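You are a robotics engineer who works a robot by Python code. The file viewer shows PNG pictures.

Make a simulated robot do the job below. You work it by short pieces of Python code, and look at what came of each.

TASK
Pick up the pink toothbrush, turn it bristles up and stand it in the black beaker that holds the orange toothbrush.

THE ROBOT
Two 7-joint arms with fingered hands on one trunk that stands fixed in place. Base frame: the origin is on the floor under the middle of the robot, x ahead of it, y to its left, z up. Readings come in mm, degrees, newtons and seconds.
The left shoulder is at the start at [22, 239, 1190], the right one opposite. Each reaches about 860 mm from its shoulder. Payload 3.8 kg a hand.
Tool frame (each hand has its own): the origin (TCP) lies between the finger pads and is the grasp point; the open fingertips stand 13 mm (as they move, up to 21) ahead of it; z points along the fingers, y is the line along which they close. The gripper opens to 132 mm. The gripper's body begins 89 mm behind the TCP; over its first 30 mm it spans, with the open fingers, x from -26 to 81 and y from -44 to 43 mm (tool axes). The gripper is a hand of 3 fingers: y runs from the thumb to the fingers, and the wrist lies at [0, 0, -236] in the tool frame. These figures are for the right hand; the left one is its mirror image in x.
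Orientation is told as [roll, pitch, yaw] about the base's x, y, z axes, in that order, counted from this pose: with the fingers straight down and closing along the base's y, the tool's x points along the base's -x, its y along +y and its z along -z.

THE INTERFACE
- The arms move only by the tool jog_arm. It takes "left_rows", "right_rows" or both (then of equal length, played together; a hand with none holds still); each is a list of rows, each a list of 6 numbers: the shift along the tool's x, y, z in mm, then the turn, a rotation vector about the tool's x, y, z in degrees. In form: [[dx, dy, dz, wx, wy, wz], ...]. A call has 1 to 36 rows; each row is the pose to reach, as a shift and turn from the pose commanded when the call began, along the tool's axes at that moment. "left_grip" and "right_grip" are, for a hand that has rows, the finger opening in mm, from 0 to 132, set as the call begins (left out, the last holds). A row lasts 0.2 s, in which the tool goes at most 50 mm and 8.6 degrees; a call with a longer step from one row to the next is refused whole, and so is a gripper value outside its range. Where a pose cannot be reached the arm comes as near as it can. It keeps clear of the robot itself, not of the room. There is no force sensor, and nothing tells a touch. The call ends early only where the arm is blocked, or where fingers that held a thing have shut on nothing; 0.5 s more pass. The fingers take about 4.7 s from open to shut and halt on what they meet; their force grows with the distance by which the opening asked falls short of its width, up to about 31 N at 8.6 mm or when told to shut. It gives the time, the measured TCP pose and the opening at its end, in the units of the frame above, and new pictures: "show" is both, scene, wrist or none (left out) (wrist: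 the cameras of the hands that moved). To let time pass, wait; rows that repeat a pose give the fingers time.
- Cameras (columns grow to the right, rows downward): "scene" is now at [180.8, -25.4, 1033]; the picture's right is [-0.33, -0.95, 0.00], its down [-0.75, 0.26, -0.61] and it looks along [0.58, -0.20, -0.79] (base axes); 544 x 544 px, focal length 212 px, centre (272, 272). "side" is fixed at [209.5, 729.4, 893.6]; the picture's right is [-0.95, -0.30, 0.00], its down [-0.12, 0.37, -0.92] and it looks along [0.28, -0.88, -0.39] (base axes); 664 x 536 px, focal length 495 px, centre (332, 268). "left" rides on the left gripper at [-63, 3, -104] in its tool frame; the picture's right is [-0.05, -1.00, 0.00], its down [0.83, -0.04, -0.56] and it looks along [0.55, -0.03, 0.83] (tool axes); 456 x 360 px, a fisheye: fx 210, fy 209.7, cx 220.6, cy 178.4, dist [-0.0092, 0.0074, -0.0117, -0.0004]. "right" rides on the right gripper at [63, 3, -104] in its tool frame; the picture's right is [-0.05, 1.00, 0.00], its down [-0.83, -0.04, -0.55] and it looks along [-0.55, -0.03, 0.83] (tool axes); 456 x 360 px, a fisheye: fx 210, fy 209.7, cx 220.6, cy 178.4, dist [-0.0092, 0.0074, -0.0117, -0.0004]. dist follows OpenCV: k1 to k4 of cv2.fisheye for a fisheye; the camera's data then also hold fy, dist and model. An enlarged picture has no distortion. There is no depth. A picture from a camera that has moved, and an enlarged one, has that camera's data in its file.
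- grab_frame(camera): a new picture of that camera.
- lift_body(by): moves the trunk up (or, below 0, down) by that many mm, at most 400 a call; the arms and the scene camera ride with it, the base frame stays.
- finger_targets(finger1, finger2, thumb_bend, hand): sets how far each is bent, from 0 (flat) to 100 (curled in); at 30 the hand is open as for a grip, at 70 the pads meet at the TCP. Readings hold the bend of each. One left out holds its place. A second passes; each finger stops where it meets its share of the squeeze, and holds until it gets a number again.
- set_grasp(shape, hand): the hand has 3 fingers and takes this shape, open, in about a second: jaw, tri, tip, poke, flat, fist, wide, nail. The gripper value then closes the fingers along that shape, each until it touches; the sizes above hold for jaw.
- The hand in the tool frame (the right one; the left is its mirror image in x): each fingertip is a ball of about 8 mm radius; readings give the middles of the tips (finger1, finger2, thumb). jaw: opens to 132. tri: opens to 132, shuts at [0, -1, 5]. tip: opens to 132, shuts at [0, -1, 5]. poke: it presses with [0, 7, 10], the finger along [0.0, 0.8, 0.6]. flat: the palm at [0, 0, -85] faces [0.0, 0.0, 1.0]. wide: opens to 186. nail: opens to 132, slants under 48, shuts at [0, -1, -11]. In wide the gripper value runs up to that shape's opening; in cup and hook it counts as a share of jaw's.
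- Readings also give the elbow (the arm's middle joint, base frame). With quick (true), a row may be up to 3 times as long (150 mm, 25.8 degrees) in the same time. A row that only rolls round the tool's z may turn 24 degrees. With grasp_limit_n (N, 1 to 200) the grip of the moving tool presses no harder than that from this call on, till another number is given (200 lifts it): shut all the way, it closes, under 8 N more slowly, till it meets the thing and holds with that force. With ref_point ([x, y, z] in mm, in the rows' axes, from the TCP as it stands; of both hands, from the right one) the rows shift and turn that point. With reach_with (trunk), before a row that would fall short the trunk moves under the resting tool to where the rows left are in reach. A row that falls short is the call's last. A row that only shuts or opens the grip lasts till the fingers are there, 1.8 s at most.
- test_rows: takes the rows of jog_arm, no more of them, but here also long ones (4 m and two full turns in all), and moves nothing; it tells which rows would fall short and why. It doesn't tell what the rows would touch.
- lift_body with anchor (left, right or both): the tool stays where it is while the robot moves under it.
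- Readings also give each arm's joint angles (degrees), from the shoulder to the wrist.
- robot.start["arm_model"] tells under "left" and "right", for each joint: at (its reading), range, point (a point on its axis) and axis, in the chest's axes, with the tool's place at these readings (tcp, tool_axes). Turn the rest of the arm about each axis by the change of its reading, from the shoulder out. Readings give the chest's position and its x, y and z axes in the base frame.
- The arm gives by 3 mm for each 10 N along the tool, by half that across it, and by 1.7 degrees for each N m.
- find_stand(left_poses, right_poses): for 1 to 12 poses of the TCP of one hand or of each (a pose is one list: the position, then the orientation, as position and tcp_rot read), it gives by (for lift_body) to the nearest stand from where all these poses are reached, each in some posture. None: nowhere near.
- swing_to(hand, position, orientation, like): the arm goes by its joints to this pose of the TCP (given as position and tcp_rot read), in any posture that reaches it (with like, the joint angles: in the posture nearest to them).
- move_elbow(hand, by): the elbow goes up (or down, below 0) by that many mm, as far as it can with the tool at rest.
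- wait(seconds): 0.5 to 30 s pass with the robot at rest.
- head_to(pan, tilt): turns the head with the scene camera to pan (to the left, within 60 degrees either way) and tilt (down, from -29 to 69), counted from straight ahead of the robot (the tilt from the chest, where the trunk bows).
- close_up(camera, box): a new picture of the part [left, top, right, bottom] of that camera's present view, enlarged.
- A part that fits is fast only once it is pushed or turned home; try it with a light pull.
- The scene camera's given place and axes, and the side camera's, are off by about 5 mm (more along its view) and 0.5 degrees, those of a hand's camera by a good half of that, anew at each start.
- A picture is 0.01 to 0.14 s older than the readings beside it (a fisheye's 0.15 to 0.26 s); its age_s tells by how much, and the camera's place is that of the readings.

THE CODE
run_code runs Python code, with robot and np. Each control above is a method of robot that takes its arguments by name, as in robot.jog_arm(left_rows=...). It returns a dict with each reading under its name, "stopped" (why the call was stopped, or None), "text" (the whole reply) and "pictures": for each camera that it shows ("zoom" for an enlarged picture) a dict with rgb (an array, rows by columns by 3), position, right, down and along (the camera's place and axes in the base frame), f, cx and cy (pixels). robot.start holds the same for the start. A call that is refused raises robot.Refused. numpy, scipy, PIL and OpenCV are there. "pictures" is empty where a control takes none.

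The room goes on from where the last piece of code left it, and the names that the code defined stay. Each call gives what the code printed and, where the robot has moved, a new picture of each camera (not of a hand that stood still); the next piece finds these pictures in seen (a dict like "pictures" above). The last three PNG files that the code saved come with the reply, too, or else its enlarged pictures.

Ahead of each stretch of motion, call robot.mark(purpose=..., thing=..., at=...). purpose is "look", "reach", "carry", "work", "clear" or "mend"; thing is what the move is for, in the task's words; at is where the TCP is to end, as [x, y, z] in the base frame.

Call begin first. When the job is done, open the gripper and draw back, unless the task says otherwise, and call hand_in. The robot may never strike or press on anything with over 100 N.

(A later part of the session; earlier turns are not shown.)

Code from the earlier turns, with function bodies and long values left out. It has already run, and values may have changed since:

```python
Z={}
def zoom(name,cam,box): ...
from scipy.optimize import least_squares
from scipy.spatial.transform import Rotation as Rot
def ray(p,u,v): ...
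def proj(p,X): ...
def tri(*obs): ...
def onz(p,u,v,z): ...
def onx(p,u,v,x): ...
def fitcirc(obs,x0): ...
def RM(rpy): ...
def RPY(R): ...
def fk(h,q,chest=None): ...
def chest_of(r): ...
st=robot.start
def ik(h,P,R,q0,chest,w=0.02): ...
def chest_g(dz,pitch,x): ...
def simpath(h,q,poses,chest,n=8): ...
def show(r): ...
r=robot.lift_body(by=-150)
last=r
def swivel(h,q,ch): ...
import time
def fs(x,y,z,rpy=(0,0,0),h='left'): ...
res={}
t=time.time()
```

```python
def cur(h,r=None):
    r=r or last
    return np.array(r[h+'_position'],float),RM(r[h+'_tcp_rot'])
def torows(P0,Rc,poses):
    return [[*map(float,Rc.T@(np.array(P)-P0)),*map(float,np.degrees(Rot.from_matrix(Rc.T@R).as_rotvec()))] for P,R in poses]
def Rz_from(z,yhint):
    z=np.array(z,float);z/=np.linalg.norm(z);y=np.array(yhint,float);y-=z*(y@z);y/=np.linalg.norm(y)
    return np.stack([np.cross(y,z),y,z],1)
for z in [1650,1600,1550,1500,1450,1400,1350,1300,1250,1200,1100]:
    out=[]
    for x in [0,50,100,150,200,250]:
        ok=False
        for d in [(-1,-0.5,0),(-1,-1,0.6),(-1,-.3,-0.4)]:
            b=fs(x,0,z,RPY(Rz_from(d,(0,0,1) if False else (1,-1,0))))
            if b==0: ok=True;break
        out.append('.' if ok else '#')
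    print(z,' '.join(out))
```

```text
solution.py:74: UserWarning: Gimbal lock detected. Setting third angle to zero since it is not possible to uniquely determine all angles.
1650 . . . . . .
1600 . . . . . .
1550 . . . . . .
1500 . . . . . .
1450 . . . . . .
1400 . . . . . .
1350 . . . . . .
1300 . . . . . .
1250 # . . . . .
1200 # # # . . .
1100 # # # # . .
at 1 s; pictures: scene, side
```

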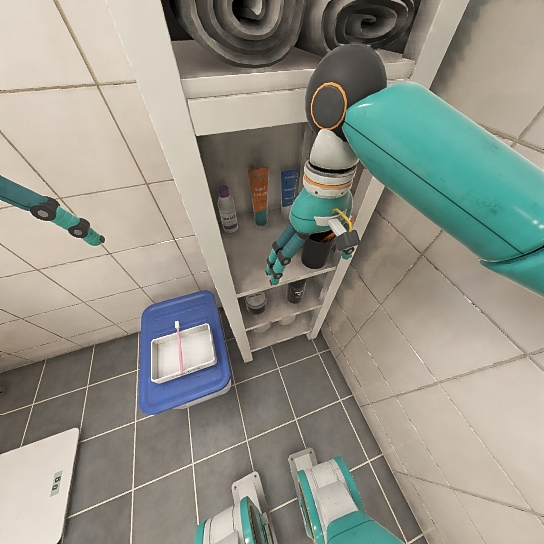

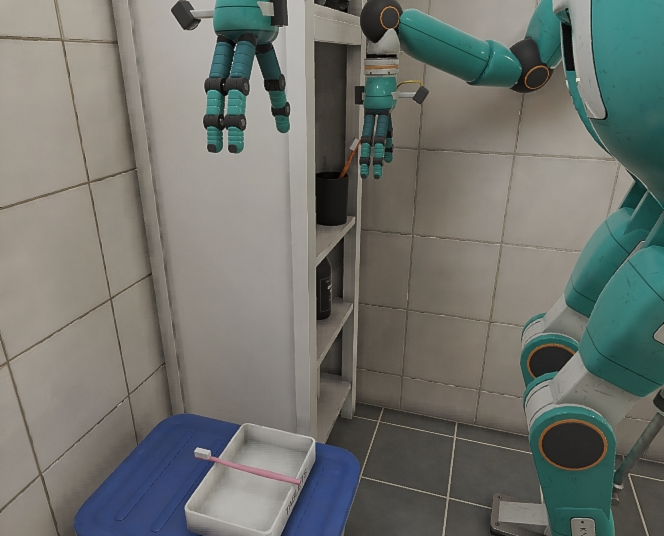

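```python
ch=chest_of(last)
q=simpath('right',last['right_joint angles'],[[395,-155,700,0,1,0],[392,-130,650,0,0,0],[388,-110,580,0,0,0],[380,-100,475,0,0,0]],ch)
print(swivel('right',q,ch))
chl=chest_g(-295,37,85)
q2,e=ik('right',np.array([380,-100,195.]),RM([0,0,0]),q,chl);print(q2,e,fk('right',q2,chl)[2],swivel('right',q2,chl))
P0,Rc=cur('right')
print(robot.test_rows(right_rows=torows(P0,Rc,[([392,-130,650],RM([0,0,0])),([380,-100,475],RM([0,0,0]))]))['text'])
ql,e=ik('left',np.array([500,200,450.]),RM([0,0,0]),last['left_joint angles'],chl)
simpath('left',ql,[[538,197,292,0,0,0],[530,197,400,0,-10,0],[500,150,550,0,-40,-20],[430,30,700,0,-65,-40],[430,-120,790,0,-85,-45],[498,-250,800,0,-90,-42],[498,-250,695,0,-90,-42]],chl)
```

```text
[395, -155, 700, 0, 1, 0] q [  29.3   18.4  -24.6   99.1   25.4 -106.9  -53.9] err 0.0/0.0 elbow [ 154.3 -317.2  879.6] wrist [ 399.1 -155.   936.3]
[392, -130, 650, 0, 0, 0] q [ 28.2  15.3 -28.6  91.5  21.2 -98.  -53.4] err 0.0/0.0 elbow [ 145.9 -299.3  872.1] wrist [ 392.  -130.   886.3]
[388, -110, 580, 0, 0, 0] q [ 28.4  11.2 -31.8  77.2  18.  -85.5 -54.1] err 0.0/0.0 elbow [ 144.1 -275.2  867.7] wrist [ 388.  -110.   816.3]
[380, -100, 475, 0, 0, 0] q [ 33.5   3.6 -33.5  45.8  16.9 -62.2 -57.4] err 0.0/0.0 elbow [ 164.7 -227.6  875.1] wrist [ 380.  -100.   711.3]
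(np.float64(-23.676427670685378), np.float64(93.1776709024586), np.float64(594.1495736430523))
[ 41.   11.3 -28.9  72.9   8.5 -71.6 -52.7] 0.004613226732248561 [[ 101.  -173.9  877. ]
 [ 114.6 -241.4  872.7]
 [ 121.4 -253.3  777. ]
 [ 160.1 -262.2  552.9]
 [ 227.3 -216.4  495.1]
 [ 380.  -100.   431.3]
 [ 380.  -100.   376.3]] (np.float64(-14.402783315035482), np.float64(159.93099227863544), np.float64(534.1059193552321))
every row is in reach
right fingertips at the last pose, as now bent (base frame): [[366.0, -26.0, 468.0], [390.0, -26.0, 468.0], [378.0, -175.0, 469.0]]
[538, 197, 292, 0, 0, 0] q [ 71.3  41.2 -58.   70.   53.5 -66.9 134.3] err 0.0/0.0 elbow [330.7 366.5 661.5] wrist [538.  197.  528.3]
[530, 197, 400, 0, -10, 0] q [ 69.1  54.5 -54.3 101.   46.4 -75.2 150.2] err 0.0/0.0 elbow [315.7 431.4 699.6] wrist [488.9 197.  632.7]
[500, 150, 550, 0, -40, -20] q [ 62.6  68.2 -50.6 138.   21.5 -71.7 155.1] err 0.0/0.0 elbow [278.5 490.3 742.3] wrist [357.2 202.  731. ]
[430, 30, 700, 0, -65, -40] q [ 32.1 -22.   -3.2 143.   15.9 -85.1  51.6] err 66.8/66.8 elbow [ 88.5 103.8 581. ] wrist [321.5 151.7 762.3]
[430, -120, 790, 0, -85, -45] q [ 29.2 -22.  -36.8 142.5  -2.4 -65.4  65.6] err 0.0/62.7 elbow [ 68.1  92.6 589. ] wrist [263.5  46.5 810.6]
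[498, -250, 800, 0, -90, -42] q [ 52.  -22.  -36.9 111.8 -19.5 -46.9  92.2] err 0.0/0.0 elbow [167.8  70.7 602.2] wrist [322.4 -91.9 800. ]
[498, -250, 695, 0, -90, -42] q [ 42.7 -16.1 -38.3 103.5 -21.4 -28.8  96.4] err 0.0/0.0 elbow [134.8 109.4 577.8] wrist [322.4 -91.9 695. ]
at 1 s; pictures: scene, side
```

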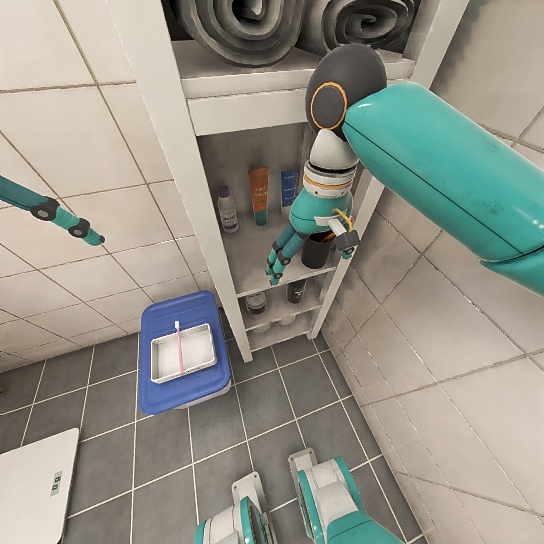

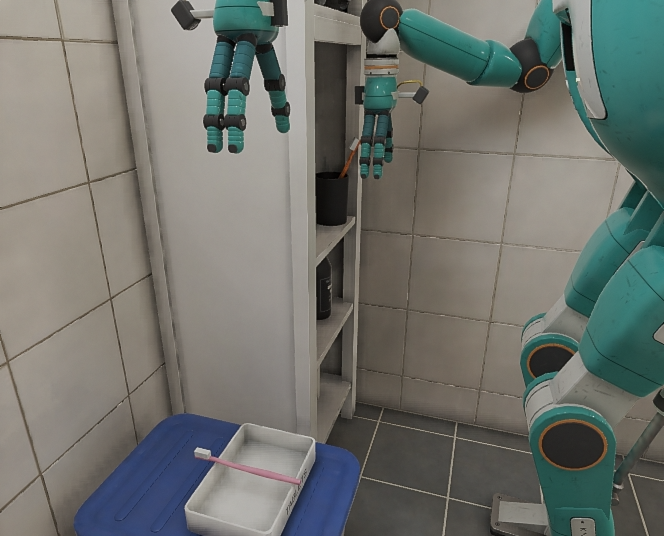

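```python
q0=np.array(last['right_joint angles'])
qT,e=ik('right',np.array([380,-100,472.]),RM([0,0,0]),q,ch)
for s in np.linspace(0,1,9):
    P,T,pts=fk('right',q0+(qT-q0)*s,ch);print(P,RPY(T),'elbow',pts[3],'wrist',pts[5])
```

```text
[ 396.4 -172.3  721.7] [-0.1  1.6 -0.1] elbow [ 158.6 -327.7  884.5] wrist [ 403.2 -172.   957.9]
[ 405.7 -157.8  688.8] [ 1.   1.9 -1.1] elbow [ 160.3 -315.1  881.8] wrist [ 413.6 -162.1  925. ]
[ 411.5 -144.7  655.5] [ 1.7  2.1 -1.9] elbow [ 161.9 -302.5  879.6] wrist [ 420.  -151.9  891.6]
[ 413.9 -133.   622.2] [ 2.   2.1 -2.4] elbow [ 163.2 -289.7  877.8] wrist [ 422.3 -141.7  858.3]
[ 413.  -123.   589.4] [ 2.   2.  -2.7] elbow [ 164.3 -276.9  876.6] wrist [ 420.7 -131.7  825.4]
[ 408.9 -114.6  557.5] [ 1.8  1.7 -2.6] elbow [ 165.2 -264.   875.7] wrist [ 415.4 -122.2  793.6]
[ 401.8 -107.9  527. ] [ 1.3  1.2 -2.1] elbow [ 165.8 -251.1  875.4] wrist [ 406.6 -113.6  763.2]
[ 392.  -103.1  498.4] [ 0.7  0.7 -1.2] elbow [ 166.3 -238.2  875.5] wrist [ 394.7 -106.1  734.7]
[ 380. -100.  472.] [ 0. -0. -0.] elbow [ 166.4 -225.3  876. ] wrist [ 380.  -100.   708.3]
at 1 s; pictures: none, as the robot has not moved
```

```python
tgt=np.array([335,-115,440.])
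qT,e=ik('right',tgt,RM([0,0,0]),q,ch);print(qT,e)
for s in np.linspace(0,1,9):
    P,T,pts=fk('right',q0+(qT-q0)*s,ch);print(P,RPY(T),'elbow',pts[3],'wrist',pts[5])
for x in [335,300,260,220]:
    print(x,[(z,fs(x,-115,z,h='right')) for z in [300,230,160,120]])
q2,e=ik('right',tgt-[0,0,280],RM([0,0,0]),qT,chl);print(q2,e,fk('right',q2,chl)[2][3],swivel('right',q2,chl))
```

```text
[ 27.8   4.3 -35.   45.8  15.  -56.9 -56.8] 0.0008812892937094261
[ 396.4 -172.3  721.7] [-0.1  1.6 -0.1] elbow [ 158.6 -327.7  884.5] wrist [ 403.2 -172.   957.9]
[ 401.9 -159.3  684.2] [ 0.9  2.  -1.3] elbow [ 156.2 -316.5  880.3] wrist [ 410.  -163.4  920.3]
[ 403.5 -148.   646.2] [ 1.5  2.1 -2.2] elbow [ 153.7 -305.2  876.5] wrist [ 412.  -154.7  882.2]
[ 401.  -138.4  608.2] [ 1.8  2.1 -2.9] elbow [ 150.9 -293.9  873.1] wrist [ 409.4 -146.2  844.3]
[ 394.6 -130.6  570.9] [ 1.7  1.9 -3.1] elbow [ 148.  -282.5  870.2] wrist [ 402.2 -138.2  807. ]
[ 384.5 -124.3  534.9] [ 1.5  1.6 -3. ] elbow [ 145.  -271.   867.7] wrist [ 390.8 -130.8  771.1]
[ 370.9 -119.7  500.8] [ 1.   1.2 -2.4] elbow [ 141.9 -259.5  865.6] wrist [ 375.6 -124.3  737. ]
[ 354.3 -116.6  469. ] [ 0.5  0.6 -1.4] elbow [ 138.6 -248.   864. ] wrist [ 356.8 -119.   705.3]
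[ 335. -115.  440.] [-0.  0.  0.] elbow [ 135.2 -236.5  862.8] wrist [ 335.  -115.   676.3]
335 [(300, -300.0), (230, -300.0), (160, -400.0), (120, -400.0)]
300 [(300, -200.0), (230, -300.0), (160, -400.0), (120, -400.0)]
260 [(300, -200.0), (230, -200.0), (160, -300.0), (120, -400.0)]
220 [(300, -100.0), (230, None), (160, -200.0), (120, None)]
[ 35.9  11.5 -30.   70.4   6.3 -64.6 -52.3] 0.004226494528387853 [ 130.4 -269.1  550.6] (np.float64(-12.145578035631415), np.float64(154.29163994069188), np.float64(540.7190581555947))
at 1 s; pictures: scene, side
```

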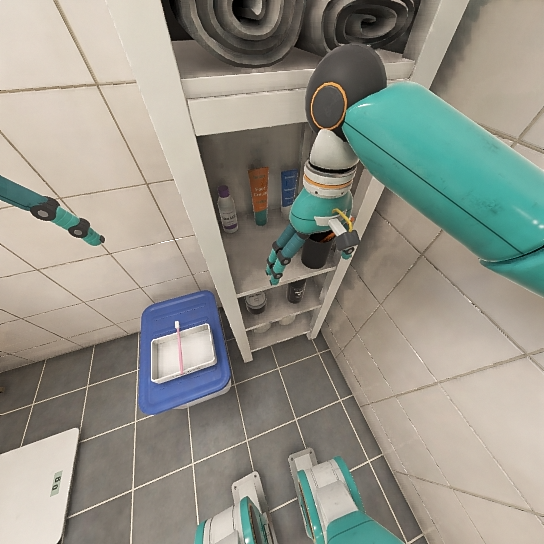

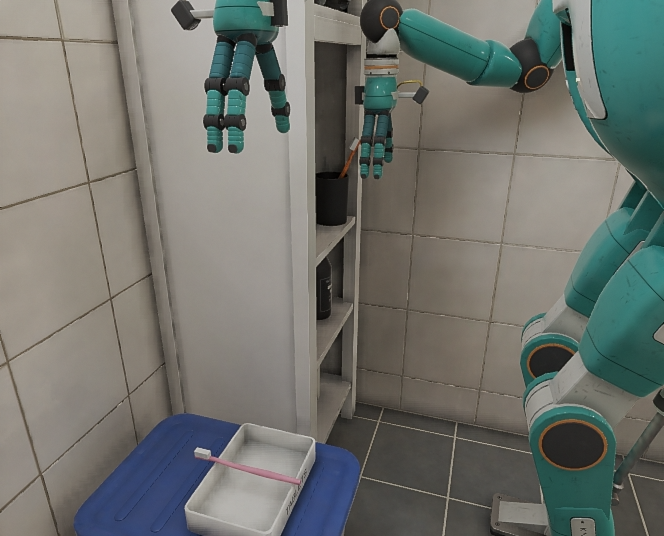

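```python
zoom('right_bk2','right',[105,150,215,260])
tgt=np.array([325,-105,438.])
qT,e=ik('right',tgt,RM([0,0,0]),qT,ch);print(qT,e)
robot.mark(purpose='mend',thing='right elbow, away from the wall',at=tgt.tolist())
r=robot.swing_to(hand='right',position=tgt.tolist(),orientation=[0,0,0],like=[float(x) for x in qT]);show(r);last=r
zoom('side_bk3','side',[290,125,400,245])
zoom('scene_bk3','scene',[285,200,365,280])
```

```text
right_bk2 (456, 456, 3) {'position': array([ 337.1, -166.7,  827.4]), 'right': array([ 0.1,  1. , -0. ]), 'down': array([ 0.8, -0. ,  0.5]), 'along': array([ 0.5, -0. , -0.8]), 'f': 725.1, 'cx': 475.5, 'cy': 115.1, 'age_s': 0.246}
[ 26.8   3.5 -35.8  46.5  13.6 -57.  -55.3] 0.0005266947121187227
stopped None
time 3.2
left_position [458.0, 207.5, 823.3]
left_tcp_rot [-0.2, 1.5, -0.1]
left_finger_gap 132.0
left_fingertips [[-12.4, 73.9, 4.7], [11.4, 74.0, 5.7], [-0.5, -74.9, 4.0]]
left_joint angles [63.7, 54.0, -56.9, 99.7, 73.6, -89.2, 145.4]
left_elbow [272.3, 436.0, 1078.0]
right_position [325.4, -104.7, 438.1]
right_tcp_rot [0.2, 0.0, -0.2]
right_joint angles [27.1, 3.6, -35.8, 45.9, 14.3, -56.7, -55.4]
right_elbow [131.5, -232.2, 861.3]
trunk travel left (down, up) [-467.0, 15.0]
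chest position [-3.1, -0.5, 1171.3]
chest axes [[0.9813, 0.0, -0.1924], [0.0, 1.0, 0.0], [0.1924, 0.0, 0.9813]]
head pan, tilt [-19.1, 52.4]
side_bk3 (536, 664, 3) {'position': array([209.5, 729.4, 893.6]), 'right': array([-1. , -0.3,  0. ]), 'down': array([-0.1,  0.4, -0.9]), 'along': array([ 0.3, -0.9, -0.4]), 'f': 2212.9, 'cx': 273.9, 'cy': 638.7, 'age_s': 0.095}
scene_bk3 (544, 544, 3) {'position': array([ 180.4,  -25.1, 1012.3]), 'right': array([-0.3, -0.9,  0. ]), 'down': array([-0.7,  0.3, -0.6]), 'along': array([ 0.6, -0.2, -0.8]), 'f': 1438.2, 'cx': -88.4, 'cy': 489.6, 'age_s': 0.023}
at 3 s; pictures: scene, right, side, right_bk2.png, side_bk3.png, scene_bk3.png
```

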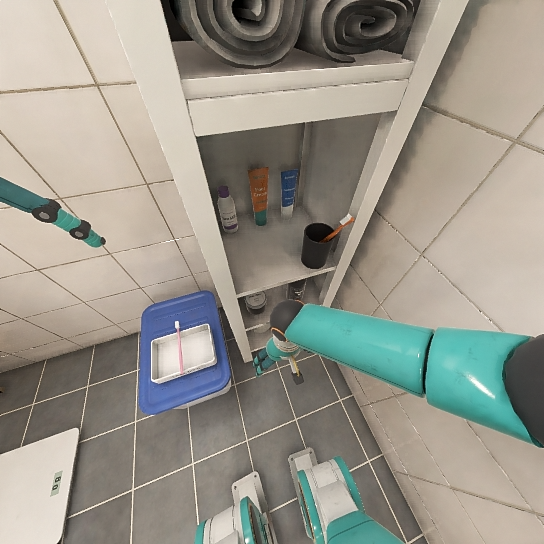

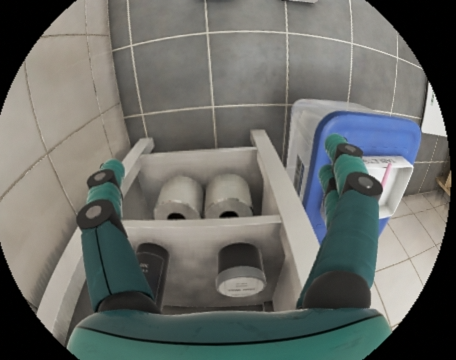

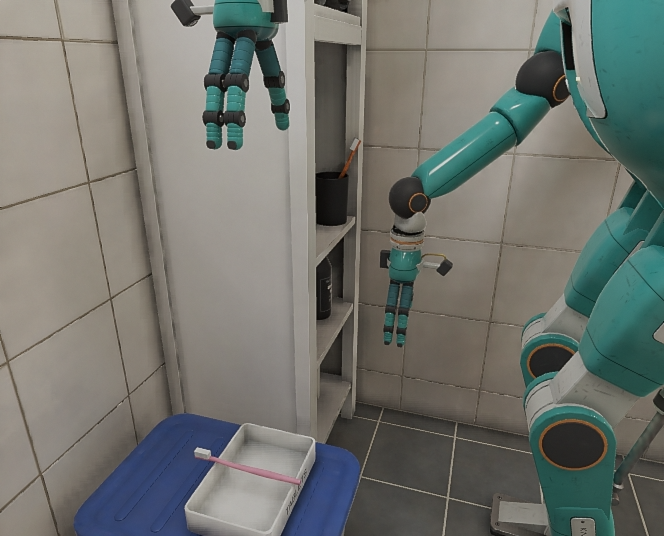

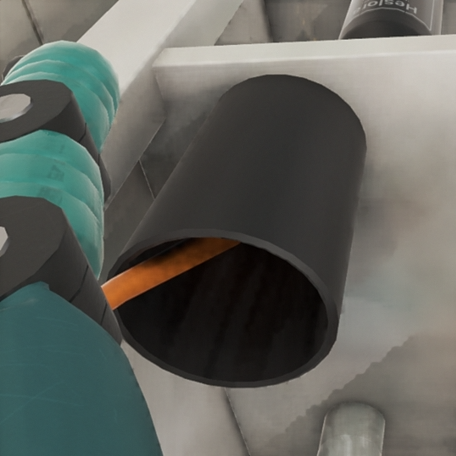

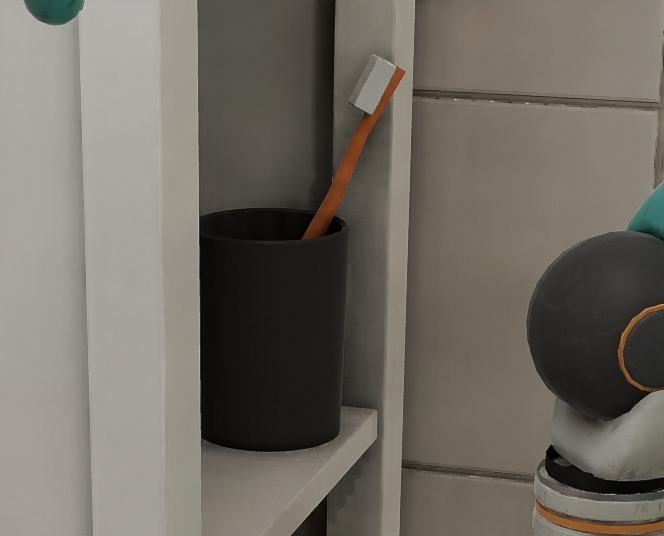

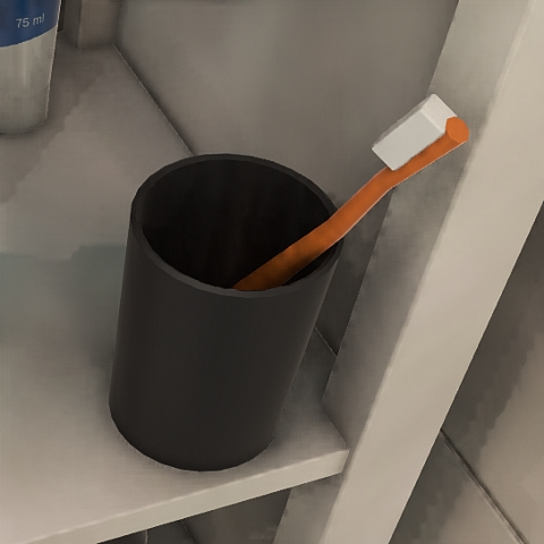

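```python
zoom('left_back','left',[150,170,330,320])
zoom('side_back','side',[540,300,664,536])
zoom('left_tb2','left',[185,10,265,90])
print('orange tip',tri((Z['side_bk3'],400,70),(Z['scene_bk3'],457,130)))
print('orange rim',tri((Z['side_bk3'],322,218),(Z['scene_bk3'],322,236),(Z['right_bk2'],128,283)))
```

```text
left_back (456, 456, 3) {'position': array([522.3, 209.7, 926.4]), 'right': array([ 0.1, -1. ,  0. ]), 'down': array([-0.8, -0. ,  0.6]), 'along': array([-0.6, -0. , -0.8]), 'f': 403.4, 'cx': 170.1, 'cy': 51.5, 'age_s': 0.175}
side_back (536, 664, 3) {'position': array([209.5, 729.4, 893.6]), 'right': array([-1. , -0.3,  0. ]), 'down': array([-0.1,  0.4, -0.9]), 'along': array([ 0.3, -0.9, -0.4]), 'f': 1125.2, 'cx': -90.0, 'cy': -72.7, 'age_s': 0.095}
left_tb2 (456, 456, 3) {'position': array([522.3, 209.7, 926.4]), 'right': array([ 0.1, -1. ,  0. ]), 'down': array([-0.8, -0. ,  0.6]), 'along': array([-0.6, -0. , -0.8]), 'f': 734.0, 'cx': 206.5, 'cy': 785.4, 'age_s': 0.175}
orange tip (array([ 467.8, -301.1,  731.2]), array([4.4, 4.4]))
orange rim (array([ 501. , -289.2,  661.1]), array([5.4, 3.9, 2.1]))
at 3 s; pictures: left_back.png, side_back.png, left_tb2.png
```

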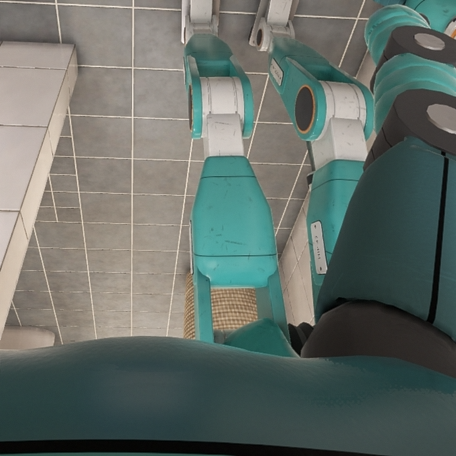

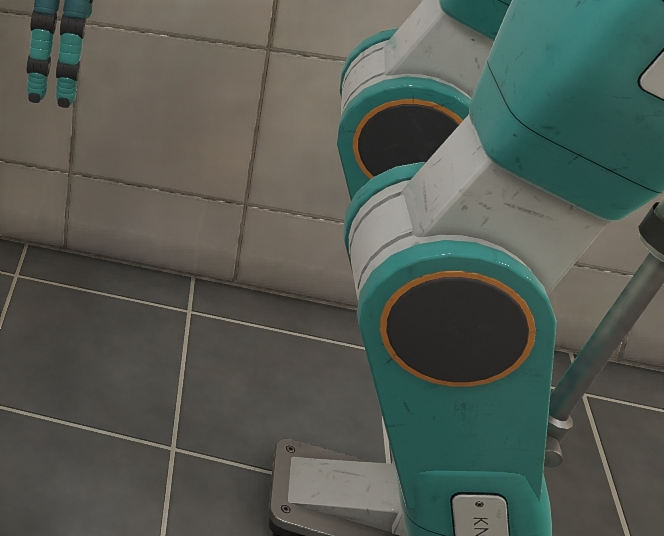

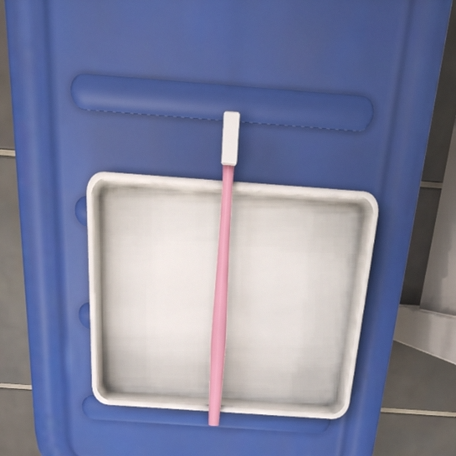

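```python
robot.mark(purpose='reach',thing='pink toothbrush',at=[538,197,292])
r=robot.lift_body(by=-275);show(r);last=r
p=robot.grab_frame(camera='left')['pictures']['left'];print(proj(p,[[421,197,290],[603,197,304]]))
p=robot.grab_frame(camera='scene')['pictures']['scene'];print(proj(p,[[421,197,290],[603,197,304],[516,-260,665]]))
```

```text
stopped None
time 7.7
left_position [458.3, 207.4, 548.0]
left_tcp_rot [-0.3, 1.5, 0.0]
left_finger_gap 132.0
left_fingertips [[-12.4, 73.9, 4.7], [11.4, 74.0, 5.7], [-0.5, -74.9, 4.0]]
left_joint angles [65.8, 54.9, -27.6, 119.4, 62.7, -108.6, 149.7]
left_elbow [296.4, 444.3, 707.7]
right_position [325.1, -105.3, 163.9]
right_tcp_rot [0.1, 0.0, -0.2]
right_joint angles [39.9, 13.2, -34.9, 68.4, 8.6, -63.2, -47.5]
right_elbow [137.2, -273.3, 561.0]
trunk travel left (down, up) [-192.0, 290.0]
chest position [77.3, 0.6, 897.7]
chest axes [[0.7805, 0.0, -0.6252], [0.0, 1.0, 0.0], [0.6252, 0.0, 0.7805]]
head pan, tilt [-0.2, 52.4]
[[225.8 107.4]
 [232.7   3.4]]
[[186.6 293.8]
 [200.7 235.5]
 [487.6  59.1]]
at 8 s; pictures: scene, right, left, side
```

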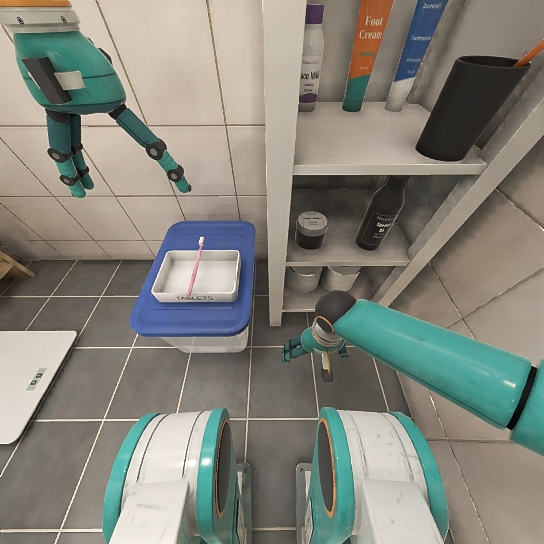

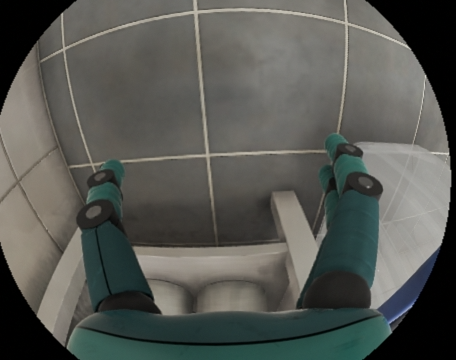

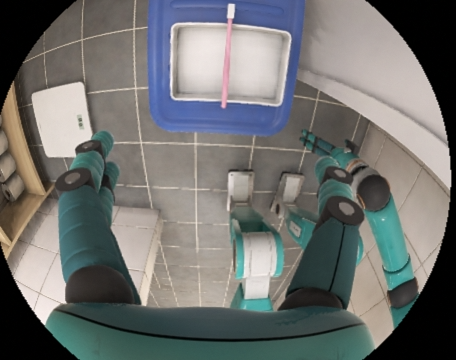

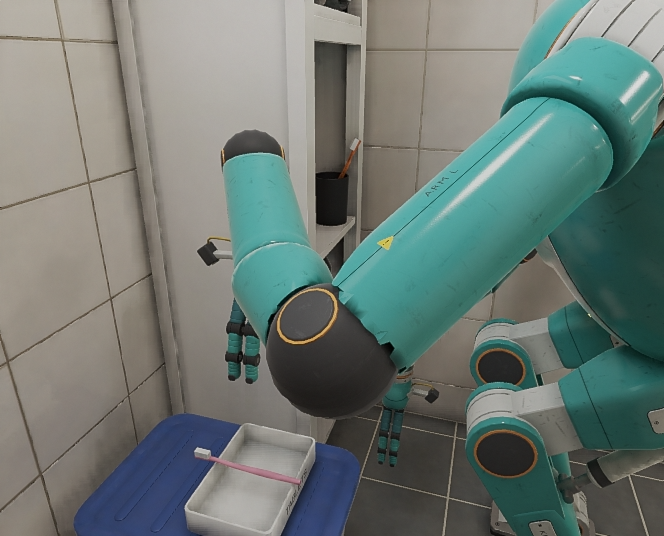

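```python
zoom('left_tb3','left',[160,0,300,120])
zoom('scene_tb3','scene',[148,222,244,318])
zoom('scene_bk4','scene',[405,35,544,180])
```

```text
left_tb3 (456, 456, 3) {'position': array([522.9, 212.3, 650.3]), 'right': array([ 0.1, -1. ,  0. ]), 'down': array([-0.8, -0. ,  0.6]), 'along': array([-0.6, -0. , -0.8]), 'f': 471.3, 'cx': 193.4, 'cy': 590.8, 'age_s': 0.175}
scene_tb3 (544, 544, 3) {'position': array([160.5,  -0.3, 710. ]), 'right': array([-0., -1.,  0.]), 'down': array([-0.8,  0. , -0.6]), 'along': array([ 0.6, -0. , -0.8]), 'f': 1198.5, 'cx': 702.7, 'cy': 283.3, 'age_s': 0.023}
scene_bk4 (544, 544, 3) {'position': array([160.5,  -0.3, 710. ]), 'right': array([-0., -1.,  0.]), 'down': array([-0.8,  0. , -0.6]), 'along': array([ 0.6, -0. , -0.8]), 'f': 793.5, 'cx': -476.5, 'cy': 889.2, 'age_s': 0.023}
at 8 s; pictures: left_tb3.png, scene_tb3.png, scene_bk4.png
```

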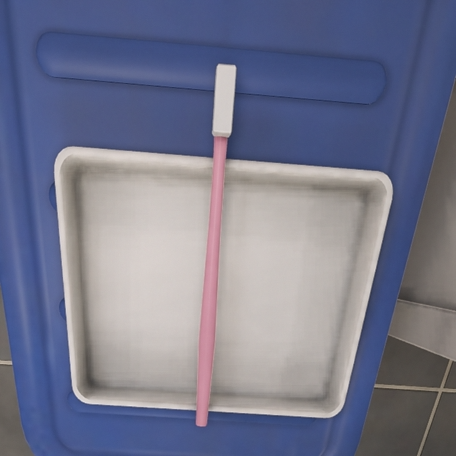

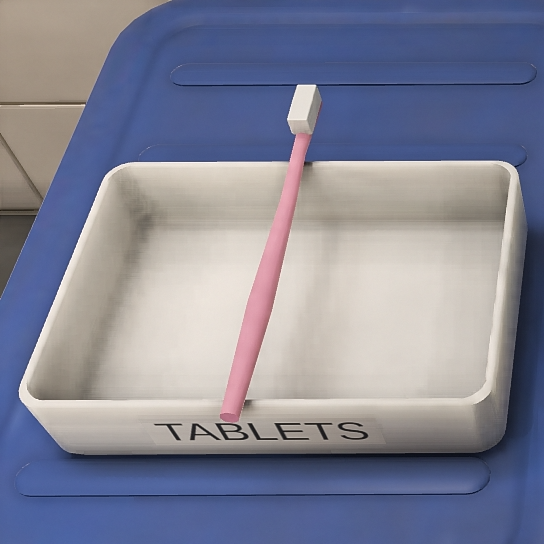

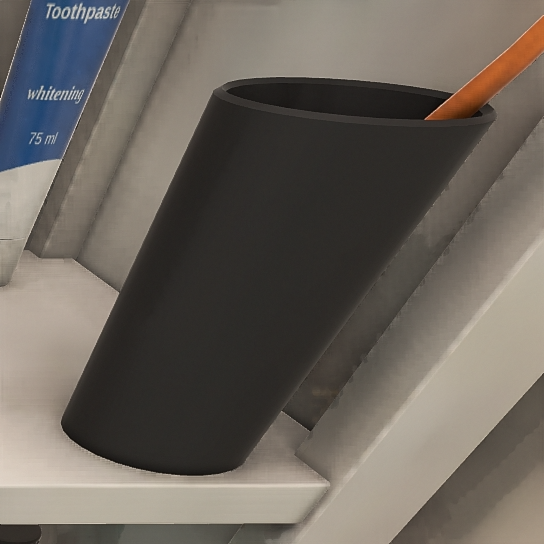

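```python
a,b,c,d,e_=Z['side_tb'],Z['scene_tb'],Z['left_tb'],Z['left_tb3'],Z['scene_tb3']
print('handle end',tri((a,526,307),(b,266,428),(c,214.5,401),(d,201.5,425.5),(e_,229.5,416)))
print('   no side',tri((b,266,428),(c,214.5,401),(d,201.5,425.5),(e_,229.5,416)))
print('head far',tri((a,82,166),(b,233,115),(c,232,93),(d,226.5,66),(e_,306.5,85)))
print('   no side',tri((b,233,115),(c,232,93),(d,226.5,66),(e_,306.5,85)))
print('head near',tri((b,236,150),(c,230,141),(d,222,132),(e_,297.5,119)))
for z in [283]:
    print('far rim out/in',onz(d,235,160,z),onz(d,235,167,z),onz(e_,330,161,z),onz(e_,330,166,z))
    print('near rim out/in',onz(d,220,412,z),onz(d,220,406,z),onz(e_,270,407,z),onz(e_,270,399,z))
ch=chest_of(last)
simpath('left',last['left_joint angles'],[[535,197,292,0,0,0],[535,197,380,0,-8,0],[545,150,500,0,-40,-15],[480,40,620,0,-65,-40],[440,-110,740,0,-80,-58],[460,-200,800,0,-88,-55],[498,-250,800,0,-90,-48],[498,-250,695,0,-90,-48]],ch)
```

```text
handle end (array([420.6, 196.6, 287.7]), array([8.3, 4.7, 3.6, 3.4, 3.9]))
   no side (array([419. , 197.5, 281.8]), array([2.1, 2.4, 2.4, 3.4]))
head far (array([603. , 196.5, 301.1]), array([8.2, 5. , 3.5, 2. , 3. ]))
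   no side (array([603.5, 197.3, 294.8]), array([2.4, 2.5, 1.2, 2.7]))
head near (array([579.1, 197.1, 295.2]), array([2.2, 2.4, 1.4, 2.8]))
far rim out/in [570.  189.4 283. ] [567.  189.1 283. ] [565.6 180.  283. ] [562.3 179.4 283. ]
near rim out/in [428.9 186.4 283. ] [433.2 186.7 283. ] [425.2 178.9 283. ] [429.1 179.8 283. ]
[535, 197, 292, 0, 0, 0] q [ 67.1  35.  -42.9  66.5  43.6 -72.2 126.6] err 0.0/0.0 elbow [300.6 345.8 639.5] wrist [535.  197.  528.3]
[535, 197, 380, 0, -8, 0] q [ 63.2  44.2 -39.7  91.9  39.9 -80.4 137.4] err 0.0/0.0 elbow [284.2 397.4 656.2] wrist [502.1 197.  614. ]
[545, 150, 500, 0, -40, -15] q [ 54.6  52.3 -38.5 121.8  16.2 -70.  141.7] err 0.0/0.0 elbow [243.7 445.  667.7] wrist [398.2 189.3 681. ]
[480, 40, 620, 0, -65, -40] q [ 50.4  54.1 -41.1 139.9   3.2 -52.3 135.7] err 0.0/0.0 elbow [223.2 457.2 668. ] wrist [315.9 177.7 719.9]
[440, -110, 740, 0, -80, -58] q [ 69.1  38.1 -48.9 139.3   6.8 -52.  129.9] err 0.0/0.0 elbow [308.8 356.6 651.1] wrist [316.7  87.4 781. ]
[460, -200, 800, 0, -88, -55] q [ 77.4  19.1 -50.4 127.1  -3.9 -55.4 130.7] err 0.0/0.0 elbow [333.7 242.8 643.3] wrist [324.5  -6.5 808.2]
[498, -250, 800, 0, -90, -48] q [ 79.4   8.1 -50.6 112.9 -15.6 -53.8 133.4] err 0.0/0.0 elbow [325.5 179.9 643.2] wrist [339.9 -74.4 800. ]
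[498, -250, 695, 0, -90, -48] q [ 67.4   8.5 -53.7 103.8 -29.4 -37.8 140. ] err 0.0/0.0 elbow [271.4 201.5 601.9] wrist [339.9 -74.4 695. ]
at 8 s; pictures: none, as the robot has not moved
```

```python
from scipy.interpolate import CubicSpline, PchipInterpolator
from scipy.spatial.transform import RotationSpline
def plan(h,way,n=None,vmax=40,wmax=7.0,ramp=0.25):
    P0,Rc=cur(h)
    Ps=np.array([P0]+[w[0] for w in way],float);Rs=Rot.from_matrix([Rc]+[w[1] for w in way])
    dl=np.maximum(np.linalg.norm(np.diff(Ps,axis=0),axis=1)/vmax,np.degrees((Rs[:-1].inv()*Rs[1:]).magnitude())/wmax)
    s=np.r_[0,np.cumsum(np.maximum(dl,1e-3))]
    cp=PchipInterpolator(s,Ps);cr=RotationSpline(s,Rs)
    if n is None: n=int(np.ceil(s[-1]/(1-ramp)))
    t=(np.arange(n)+.5)/n;v=np.clip(np.minimum(t,1-t)/ramp,0,1);u=np.cumsum(v)/v.sum()*s[-1]
    poses=[(cp(x),cr(min(x,s[-1])).as_matrix()) for x in u]
    return torows(P0,Rc,poses),poses
rows,poses=plan('left',[([520,199,420],RM([0,0.3,0])),([539,197,325],RM([0,0,0]))],n=14)
print(robot.test_rows(left_rows=rows)['text'])
robot.mark(purpose='reach',thing='pink toothbrush',at=[539,197,288])
r=robot.jog_arm(left_rows=rows,left_grip=32);show(r);last=r
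def tips(r,h='left'):
    P,R=cur(h,r);return np.array(r[h+'_fingertips'])@R.T+P
def zoomat(name,cam,X,half):
    p=robot.grab_frame(camera=cam)['pictures'][cam];u,v=proj(p,X)[0];H,W=p['rgb'].shape[:2]
    u=np.clip(u,half,W-half);v=np.clip(v,half,H-half)
    return zoom(name,cam,[int(u-half),int(v-half),int(u+half),int(v+half)])
for nm,cam,hf in [('side_g','side',55),('scene_g','scene',45),('left_g','left',90)]:
    p=zoomat(nm,cam,[535,197,305],hf);print(proj(p,tips(last)))
print(tips(last))
```

```text
every row is in reach
left fingertips at the last pose, as now bent (base frame): [[549.0, 271.0, 320.0], [525.0, 271.0, 320.0], [537.0, 122.0, 321.0]]
stopped None
time 10.7
left_position [536.3, 197.9, 324.3]
left_tcp_rot [0.3, 0.3, -0.1]
left_finger_gap 31.0
left_fingertips [[-12.5, 23.9, 5.1], [12.2, 23.9, 5.2], [-0.4, -25.1, 3.8]]
left_joint angles [67.6, 37.9, -42.5, 72.8, 45.2, -77.1, 128.9]
left_elbow [304.3, 359.3, 649.4]
right_position [324.9, -105.4, 163.6]
right_tcp_rot [0.1, 0.0, -0.2]
right_joint angles [39.9, 13.1, -34.9, 68.0, 8.7, -63.0, -47.6]
right_elbow [137.2, -271.1, 561.0]
trunk travel left (down, up) [-192.0, 290.0]
chest position [75.9, -0.2, 899.0]
chest axes [[0.781, 0.0, -0.6246], [0.0, 1.0, 0.0], [0.6246, 0.0, 0.781]]
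head pan, tilt [-0.1, 52.4]
side_g (536, 664, 3) {'position': array([209.5, 729.4, 893.6]), 'right': array([-1. , -0.3,  0. ]), 'down': array([-0.1,  0.4, -0.9]), 'along': array([ 0.3, -0.9, -0.4]), 'f': 2414.1, 'cx': 799.8, 'cy': -667.6, 'age_s': 0.122}
[[257.3 281.7]
 [327.5 299.5]
 [362.9 181.7]]
scene_g (544, 544, 3) {'position': array([160.5,  -0.1, 710.7]), 'right': array([-0., -1.,  0.]), 'down': array([-0.8,  0. , -0.6]), 'along': array([ 0.6, -0. , -0.8]), 'f': 1278.4, 'cx': 731.4, 'cy': 386.8, 'age_s': 0.051}
[[211.7 226.7]
 [196.9 269.1]
 [320.  245.4]]
left_g (456, 456, 3) {'position': array([599.4, 200.1, 428.8]), 'right': array([ 0.1, -1. , -0. ]), 'down': array([-0.8, -0. ,  0.6]), 'along': array([-0.6, -0. , -0.8]), 'f': 441.4, 'cx': 226.7, 'cy': 296.4, 'age_s': 0.203}
[[138.1 219.2]
 [143.  295.4]
 [312.8 268.9]]
[[548.8 221.8 319.3]
 [524.1 221.8 319.3]
 [536.6 172.8 320.4]]
at 11 s; pictures: scene, left, side, side_g.png, scene_g.png, left_g.png
```

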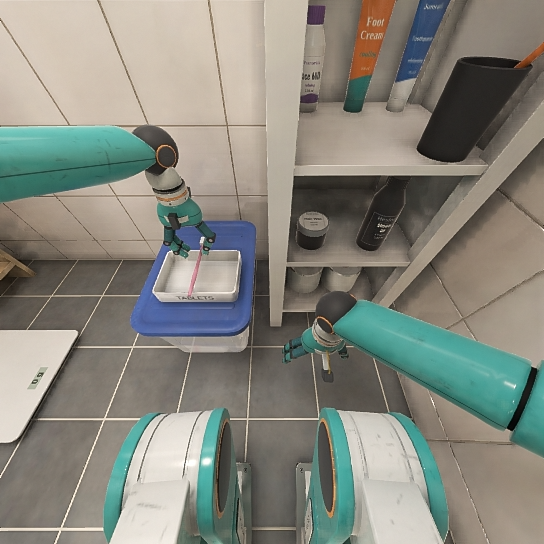

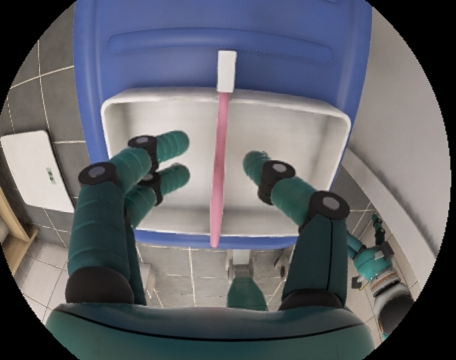

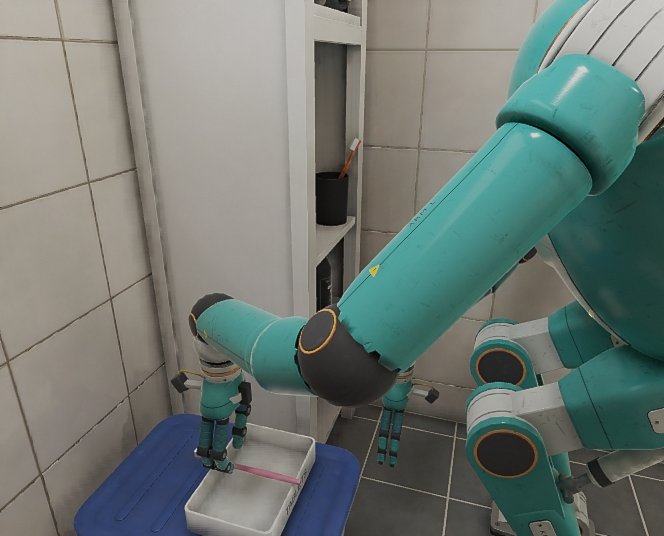

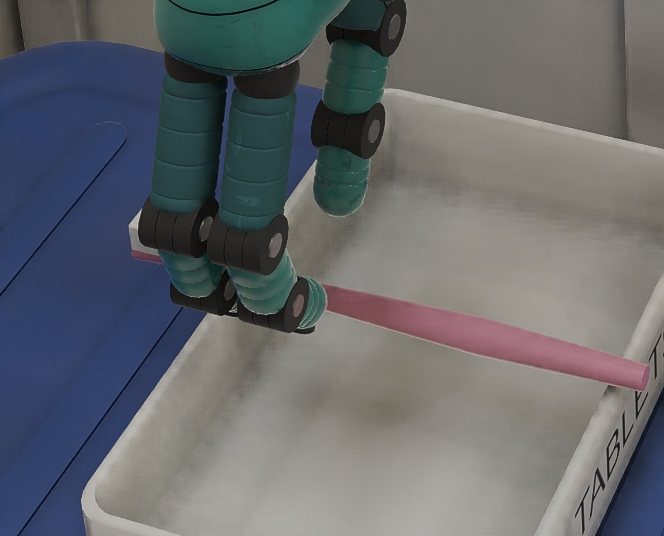

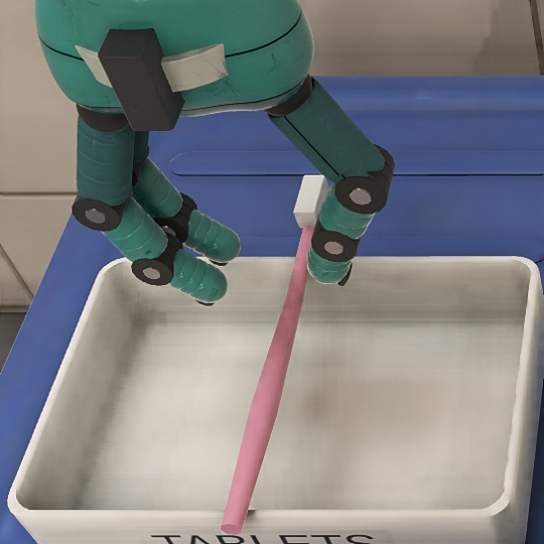

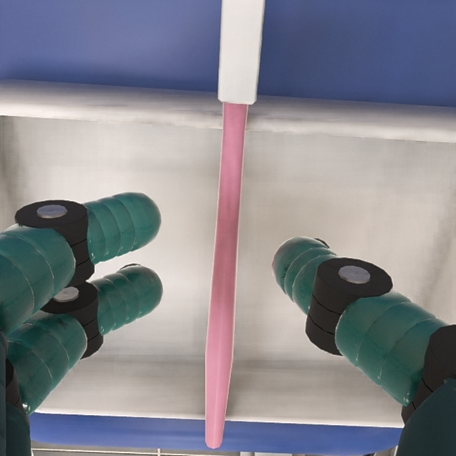

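```python
r=robot.grab_frame(camera='left');print({k:v for k,v in r.items() if k not in('pictures','text')})
for nm,cam,hf,X in [('side_g2','side',32,[535,197,322]),('scene_g2','scene',22,[535,197,315])]:
    p=zoomat(nm,cam,X,hf);print(proj(p,tips(last)))
p=zoom('left_g2','left',[155,40,300,200]);print(proj(p,tips(last)))
```

```text
{'stopped': None, 'taken': ''}
side_g2 (536, 664, 3) {'position': array([209.5, 729.4, 893.6]), 'right': array([-1. , -0.3,  0. ]), 'down': array([-0.1,  0.4, -0.9]), 'along': array([ 0.3, -0.9, -0.4]), 'f': 4149.2, 'cx': 1136.0, 'cy': -1273.0, 'age_s': 0.122}
[[203.6 358.6]
 [324.3 389.2]
 [385.1 186.7]]
scene_g2 (544, 544, 3) {'position': array([160.5,  -0.1, 710.7]), 'right': array([-0., -1.,  0.]), 'down': array([-0.8,  0. , -0.6]), 'along': array([ 0.6, -0. , -0.8]), 'f': 2614.9, 'cx': 1236.4, 'cy': 544.0, 'age_s': 0.051}
[[173.3 216.5]
 [143.1 303.3]
 [394.9 254.8]]
left_g2 (456, 456, 3) {'position': array([599.4, 200.1, 428.8]), 'right': array([ 0.1, -1. , -0. ]), 'down': array([-0.8, -0. ,  0.6]), 'along': array([-0.6, -0. , -0.8]), 'f': 484.9, 'cx': 205.6, 'cy': 403.3, 'age_s': 0.203}
[[108.3 318.5]
 [113.6 402.2]
 [300.2 373.1]]
at 11 s; pictures: side_g2.png, scene_g2.png, left_g2.png
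```

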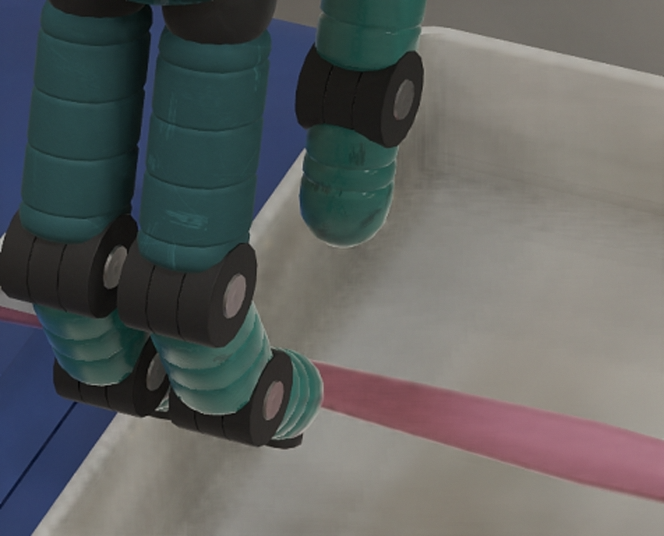

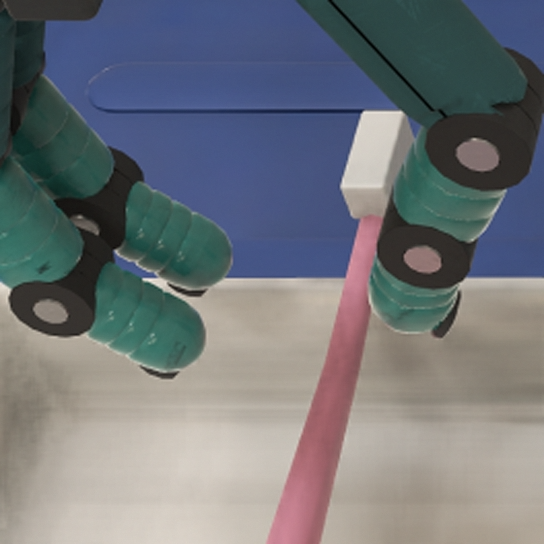

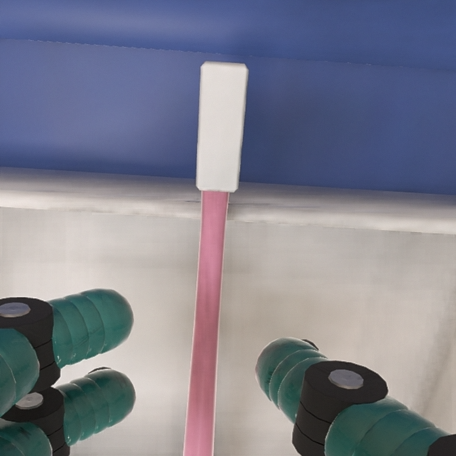

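```python
CAMS=['side','scene','left','right']
def corr(name,cal):
    p=dict(Z[name]) if isinstance(name,str) else dict(name[1])
    cam=(name if isinstance(name,str) else name[0]).split('_')[0]
    c=cal[CAMS.index(cam)]
    A=np.stack([p['right'],p['down'],p['along']],1)
    p['position']=np.array(p['position'])+A@c[:3]
    A=A@Rot.from_rotvec(np.radians(c[3:])).as_matrix()
    p['right'],p['down'],p['along']=A.T
    return p
T=tips(last)
known=[('side_g2',344,203,T[2]),('side_g2',281,400,T[1]),('scene_g2',194,252,T[0]),('scene_g2',167,334,T[1]),('scene_g2',411,291,T[2]),('left_g2',103,319,T[0]),('left_g2',108,397,T[1]),('left_g2',286,369,T[2])]
feat={'end':[('side_tb',526,307),('scene_tb',266,428),('left_tb',214.5,401),('left_tb3',201.5,425.5),('scene_tb3',229.5,416),('scene_g',231,528),('left_g',214,441)],
'hfar':[('side_tb',81,168),('scene_tb',233,115),('left_tb',232,93),('left_tb3',226.5,66),('scene_tb3',306.5,85),('left_g2',224,63),('scene_g2',382,112)],
'hnear':[('side_tb',137,181),('scene_tb',236,150),('left_tb',230,141),('left_tb3',222,132),('scene_tb3',297.5,119),('left_g2',217.5,190),('scene_g2',363,182)],
'shc':[('side_bk',377,410),('scene_bk',370,446),('right_bk',170,64),('scene_bk3',349,450),('right_bk2',153,66),('scene_bk4',329,484)],
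'otip':[('side_bk3',400,69),('scene_bk3',457,130)]}
def BA():
    names=list(feat)
    X0=np.array([tri(*[(Z[n],u,v) for n,u,v in feat[k]])[0] for k in names])
    def res(x):
        cal=x[:24].reshape(4,6);X=x[24:].reshape(-1,3);out=[]
        sg=np.array([[4,4,7,.5,.5,.5]]*2+[[2,2,4,.3,.3,.3]]*2)
        out+=list((cal/sg).ravel())
        def e(n,u,v,P):
            p=corr(n,cal);dist=np.linalg.norm(P-p['position'])
            return (proj(p,P)[0]-[u,v])*((P-p['position'])@p['along'])/p['f']/(0.7+dist*0.0012)
        for n,u,v,P in known: out+=list(e(n,u,v,P))
        for k,P in zip(names,X):
            for n,u,v in feat[k]: out+=list(e(n,u,v,P))
        return np.array(out)
    f=least_squares(res,np.r_[np.zeros(24),X0.ravel()])
    cal=f.x[:24].reshape(4,6);print(np.round(cal,2).tolist());print(f.fun[24:])
    X=dict(zip(names,f.x[24:].reshape(-1,3)));print(X);return cal,X
cal,X=BA()
def ony(p,u,v,y):
    o,d=ray(p,u,v);return o+d*(y-o[1])/d[1]
yb=(X['end'][1]+X['hnear'][1])/2
p=corr('side_tb',cal)
for u,v in [(150,208),(180,218),(210,228),(240,237),(280,247),(330,259),(400,277),(480,297)]: print(ony(p,u,v,yb))
p=corr('left_g2',cal)
print('brush',onz(p,208,300,290),onz(p,201,420,290),'width',onz(p,196,300,290)-onz(p,220,300,290),'rim',onz(p,260,199,286),onz(p,260,210,286))
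```

```text
[[1.71, -0.22, -0.81, 0.14, 0.32, -0.13], [-1.85, -4.79, -2.73, 0.16, -0.1, 0.08], [1.79, 1.12, -2.93, 0.01, 0.23, 0.16], [-0.73, 0.84, -3.47, 0.01, -0.15, -0.08]]
[ 0.5 -0.6  0.6  0.  -0.2 -0.3 -0.6  0.5  0.3 -0.4 -0.5 -0.8 -0.3  0.5  1.   0.1 -0.3  0.8  0.1  0.1 -0.3 -0.6  1.   0.2 -0.  -0.  -0.3 -0.  -0.1  0.3 -0.3
  0.1  0.  -0.  -0.1 -0.4  0.2  0.6  0.4 -0.2 -0.4  0.   0.2 -0.3 -0.2 -0.2  0.   0.1 -0.2 -0.2  0.7  0.6  0.2 -0.4 -0.4 -0.3 -0.2  0.2 -0.   0.1  0.4  0.6
 -0.8 -2.8  0.2 -0.1  0.6  3.  -0.5 -0.4 -0.2 -0.1  0.   0.1]
{'end': array([421.3, 195.3, 294.1]), 'hfar': array([602.3, 194.9, 309.2]), 'hnear': array([578.2, 194.7, 309.9]), 'shc': array([ 473.7, -310.5,  568. ]), 'otip': array([ 462.8, -295. ,  739.2])}
[573.2 195.  297.9]
[560.6 195.  296.7]
[548.  195.  295.4]
[535.5 195.  294.7]
[518.9 195.  294.7]
[498.5 195.  295. ]
[470.3 195.  294.8]
[438.7 195.  294.8]
brush [542.6 194.6 290. ] [496.7 194.6 290. ] width [-0.4  7.4  0. ] rim [571.8 181.4 286. ] [568.9 181.1 286. ]
at 11 s; pictures: none, as the robot has not moved
```

```python
feat['shc']=[o for o in feat['shc'] if o[0]!='right_bk2']
cal,X=BA()
print(ony(corr('side_tb',cal),240,237,194.8))
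rows,_=plan('left',[([541,195.2,299],RM([0,0,0]))],n=4)
robot.mark(purpose='reach',thing='pink toothbrush',at=[541,195,299])
r=robot.jog_arm(left_rows=rows,left_grip=20);show(r);last=r
for nm,cam,hf in [('side_h','side',45),('scene_h','scene',24),('left_h','left',70)]:
    p=zoomat(nm,cam,[541,195,297],hf);print(proj(corr(nm,cal),tips(last)))
print(tips(last))
```

```text
[[1.8, -0.18, -0.05, 0.14, 0.28, -0.2], [-1.54, -5.23, -2.13, 0.16, -0.15, 0.01], [1.74, 1.12, -2.94, 0.01, 0.25, 0.14], [-1.18, -0.58, -2.27, 0.08, -0.18, 0.01]]
[ 0.6 -0.6  0.7  0.  -0.1 -0.2 -0.6  0.5  0.4 -0.3 -0.5 -0.8 -0.3  0.5  1.   0.1 -0.3  0.8 -0.   0.1 -0.3 -0.6  1.   0.1 -0.1  0.  -0.3  0.  -0.   0.4 -0.3
  0.  -0.  -0.  -0.2 -0.3  0.2  0.6  0.5 -0.2 -0.5  0.   0.2 -0.3 -0.2 -0.2 -0.1  0.1 -0.3 -0.2  0.7  0.6  0.2 -0.4 -0.4 -0.3 -0.1  0.2 -0.1  0.   0.2  0.5
 -0.3 -0.2 -0.  -0.2 -0.4 -0.4 -0.1 -0.1  0.   0.1]
{'end': array([421.4, 195.2, 294.2]), 'hfar': array([602.3, 195. , 309.3]), 'hnear': array([578.2, 194.7, 310. ]), 'shc': array([ 475. , -310.4,  567.9]), 'otip': array([ 463.9, -295.2,  738.9])}
[535.7 194.8 294.5]
stopped None
time 12.0
left_position [541.7, 193.6, 298.0]
left_tcp_rot [-0.2, 0.0, -0.1]
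left_finger_gap 20.0
left_fingertips [[-12.0, 18.3, 5.2], [12.2, 17.8, 5.1], [0.6, -18.8, 4.0]]
left_joint angles [68.1, 34.9, -42.8, 65.9, 44.4, -72.6, 126.2]
left_elbow [304.5, 342.7, 643.2]
right_position [324.9, -105.3, 163.6]
right_tcp_rot [0.1, 0.0, -0.2]
right_joint angles [39.9, 13.1, -34.9, 68.0, 8.7, -63.0, -47.6]
right_elbow [137.2, -271.1, 561.0]
trunk travel left (down, up) [-192.0, 290.0]
chest position [75.9, -0.2, 899.0]
chest axes [[0.781, 0.0, -0.6246], [0.0, 1.0, 0.0], [0.6246, 0.0, 0.781]]
head pan, tilt [-0.1, 52.4]
side_h (536, 664, 3) {'position': array([209.5, 729.4, 893.6]), 'right': array([-1. , -0.3,  0. ]), 'down': array([-0.1,  0.4, -0.9]), 'along': array([ 0.3, -0.9, -0.4]), 'f': 2950.6, 'cx': 915.6, 'cy': -887.4, 'age_s': 0.105}
[[236.9 326.4]
 [319.8 346.1]
 [344.9 234.7]]
scene_h (544, 544, 3) {'position': array([160.5,  -0.1, 710.7]), 'right': array([-0., -1.,  0.]), 'down': array([-0.8,  0. , -0.6]), 'along': array([ 0.6, -0. , -0.8]), 'f': 2397.0, 'cx': 1110.7, 'cy': 487.3, 'age_s': 0.033}
[[236.  281.1]
 [214.6 357.4]
 [379.6 316.8]]
left_h (456, 456, 3) {'position': array([602.4, 197. , 403.4]), 'right': array([ 0.1, -1. ,  0. ]), 'down': array([-0.8, -0. ,  0.6]), 'along': array([-0.6, -0. , -0.8]), 'f': 619.0, 'cx': 240.7, 'cy': 278.2, 'age_s': 0.185}
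[[137.3 161.7]
 [143.9 265.9]
 [318.2 229.1]]
[[553.7 211.9 292.7]
 [529.5 211.4 292.8]
 [541.1 174.8 294.1]]
at 12 s; pictures: scene, left, side, side_h.png, scene_h.png, left_h.png
```

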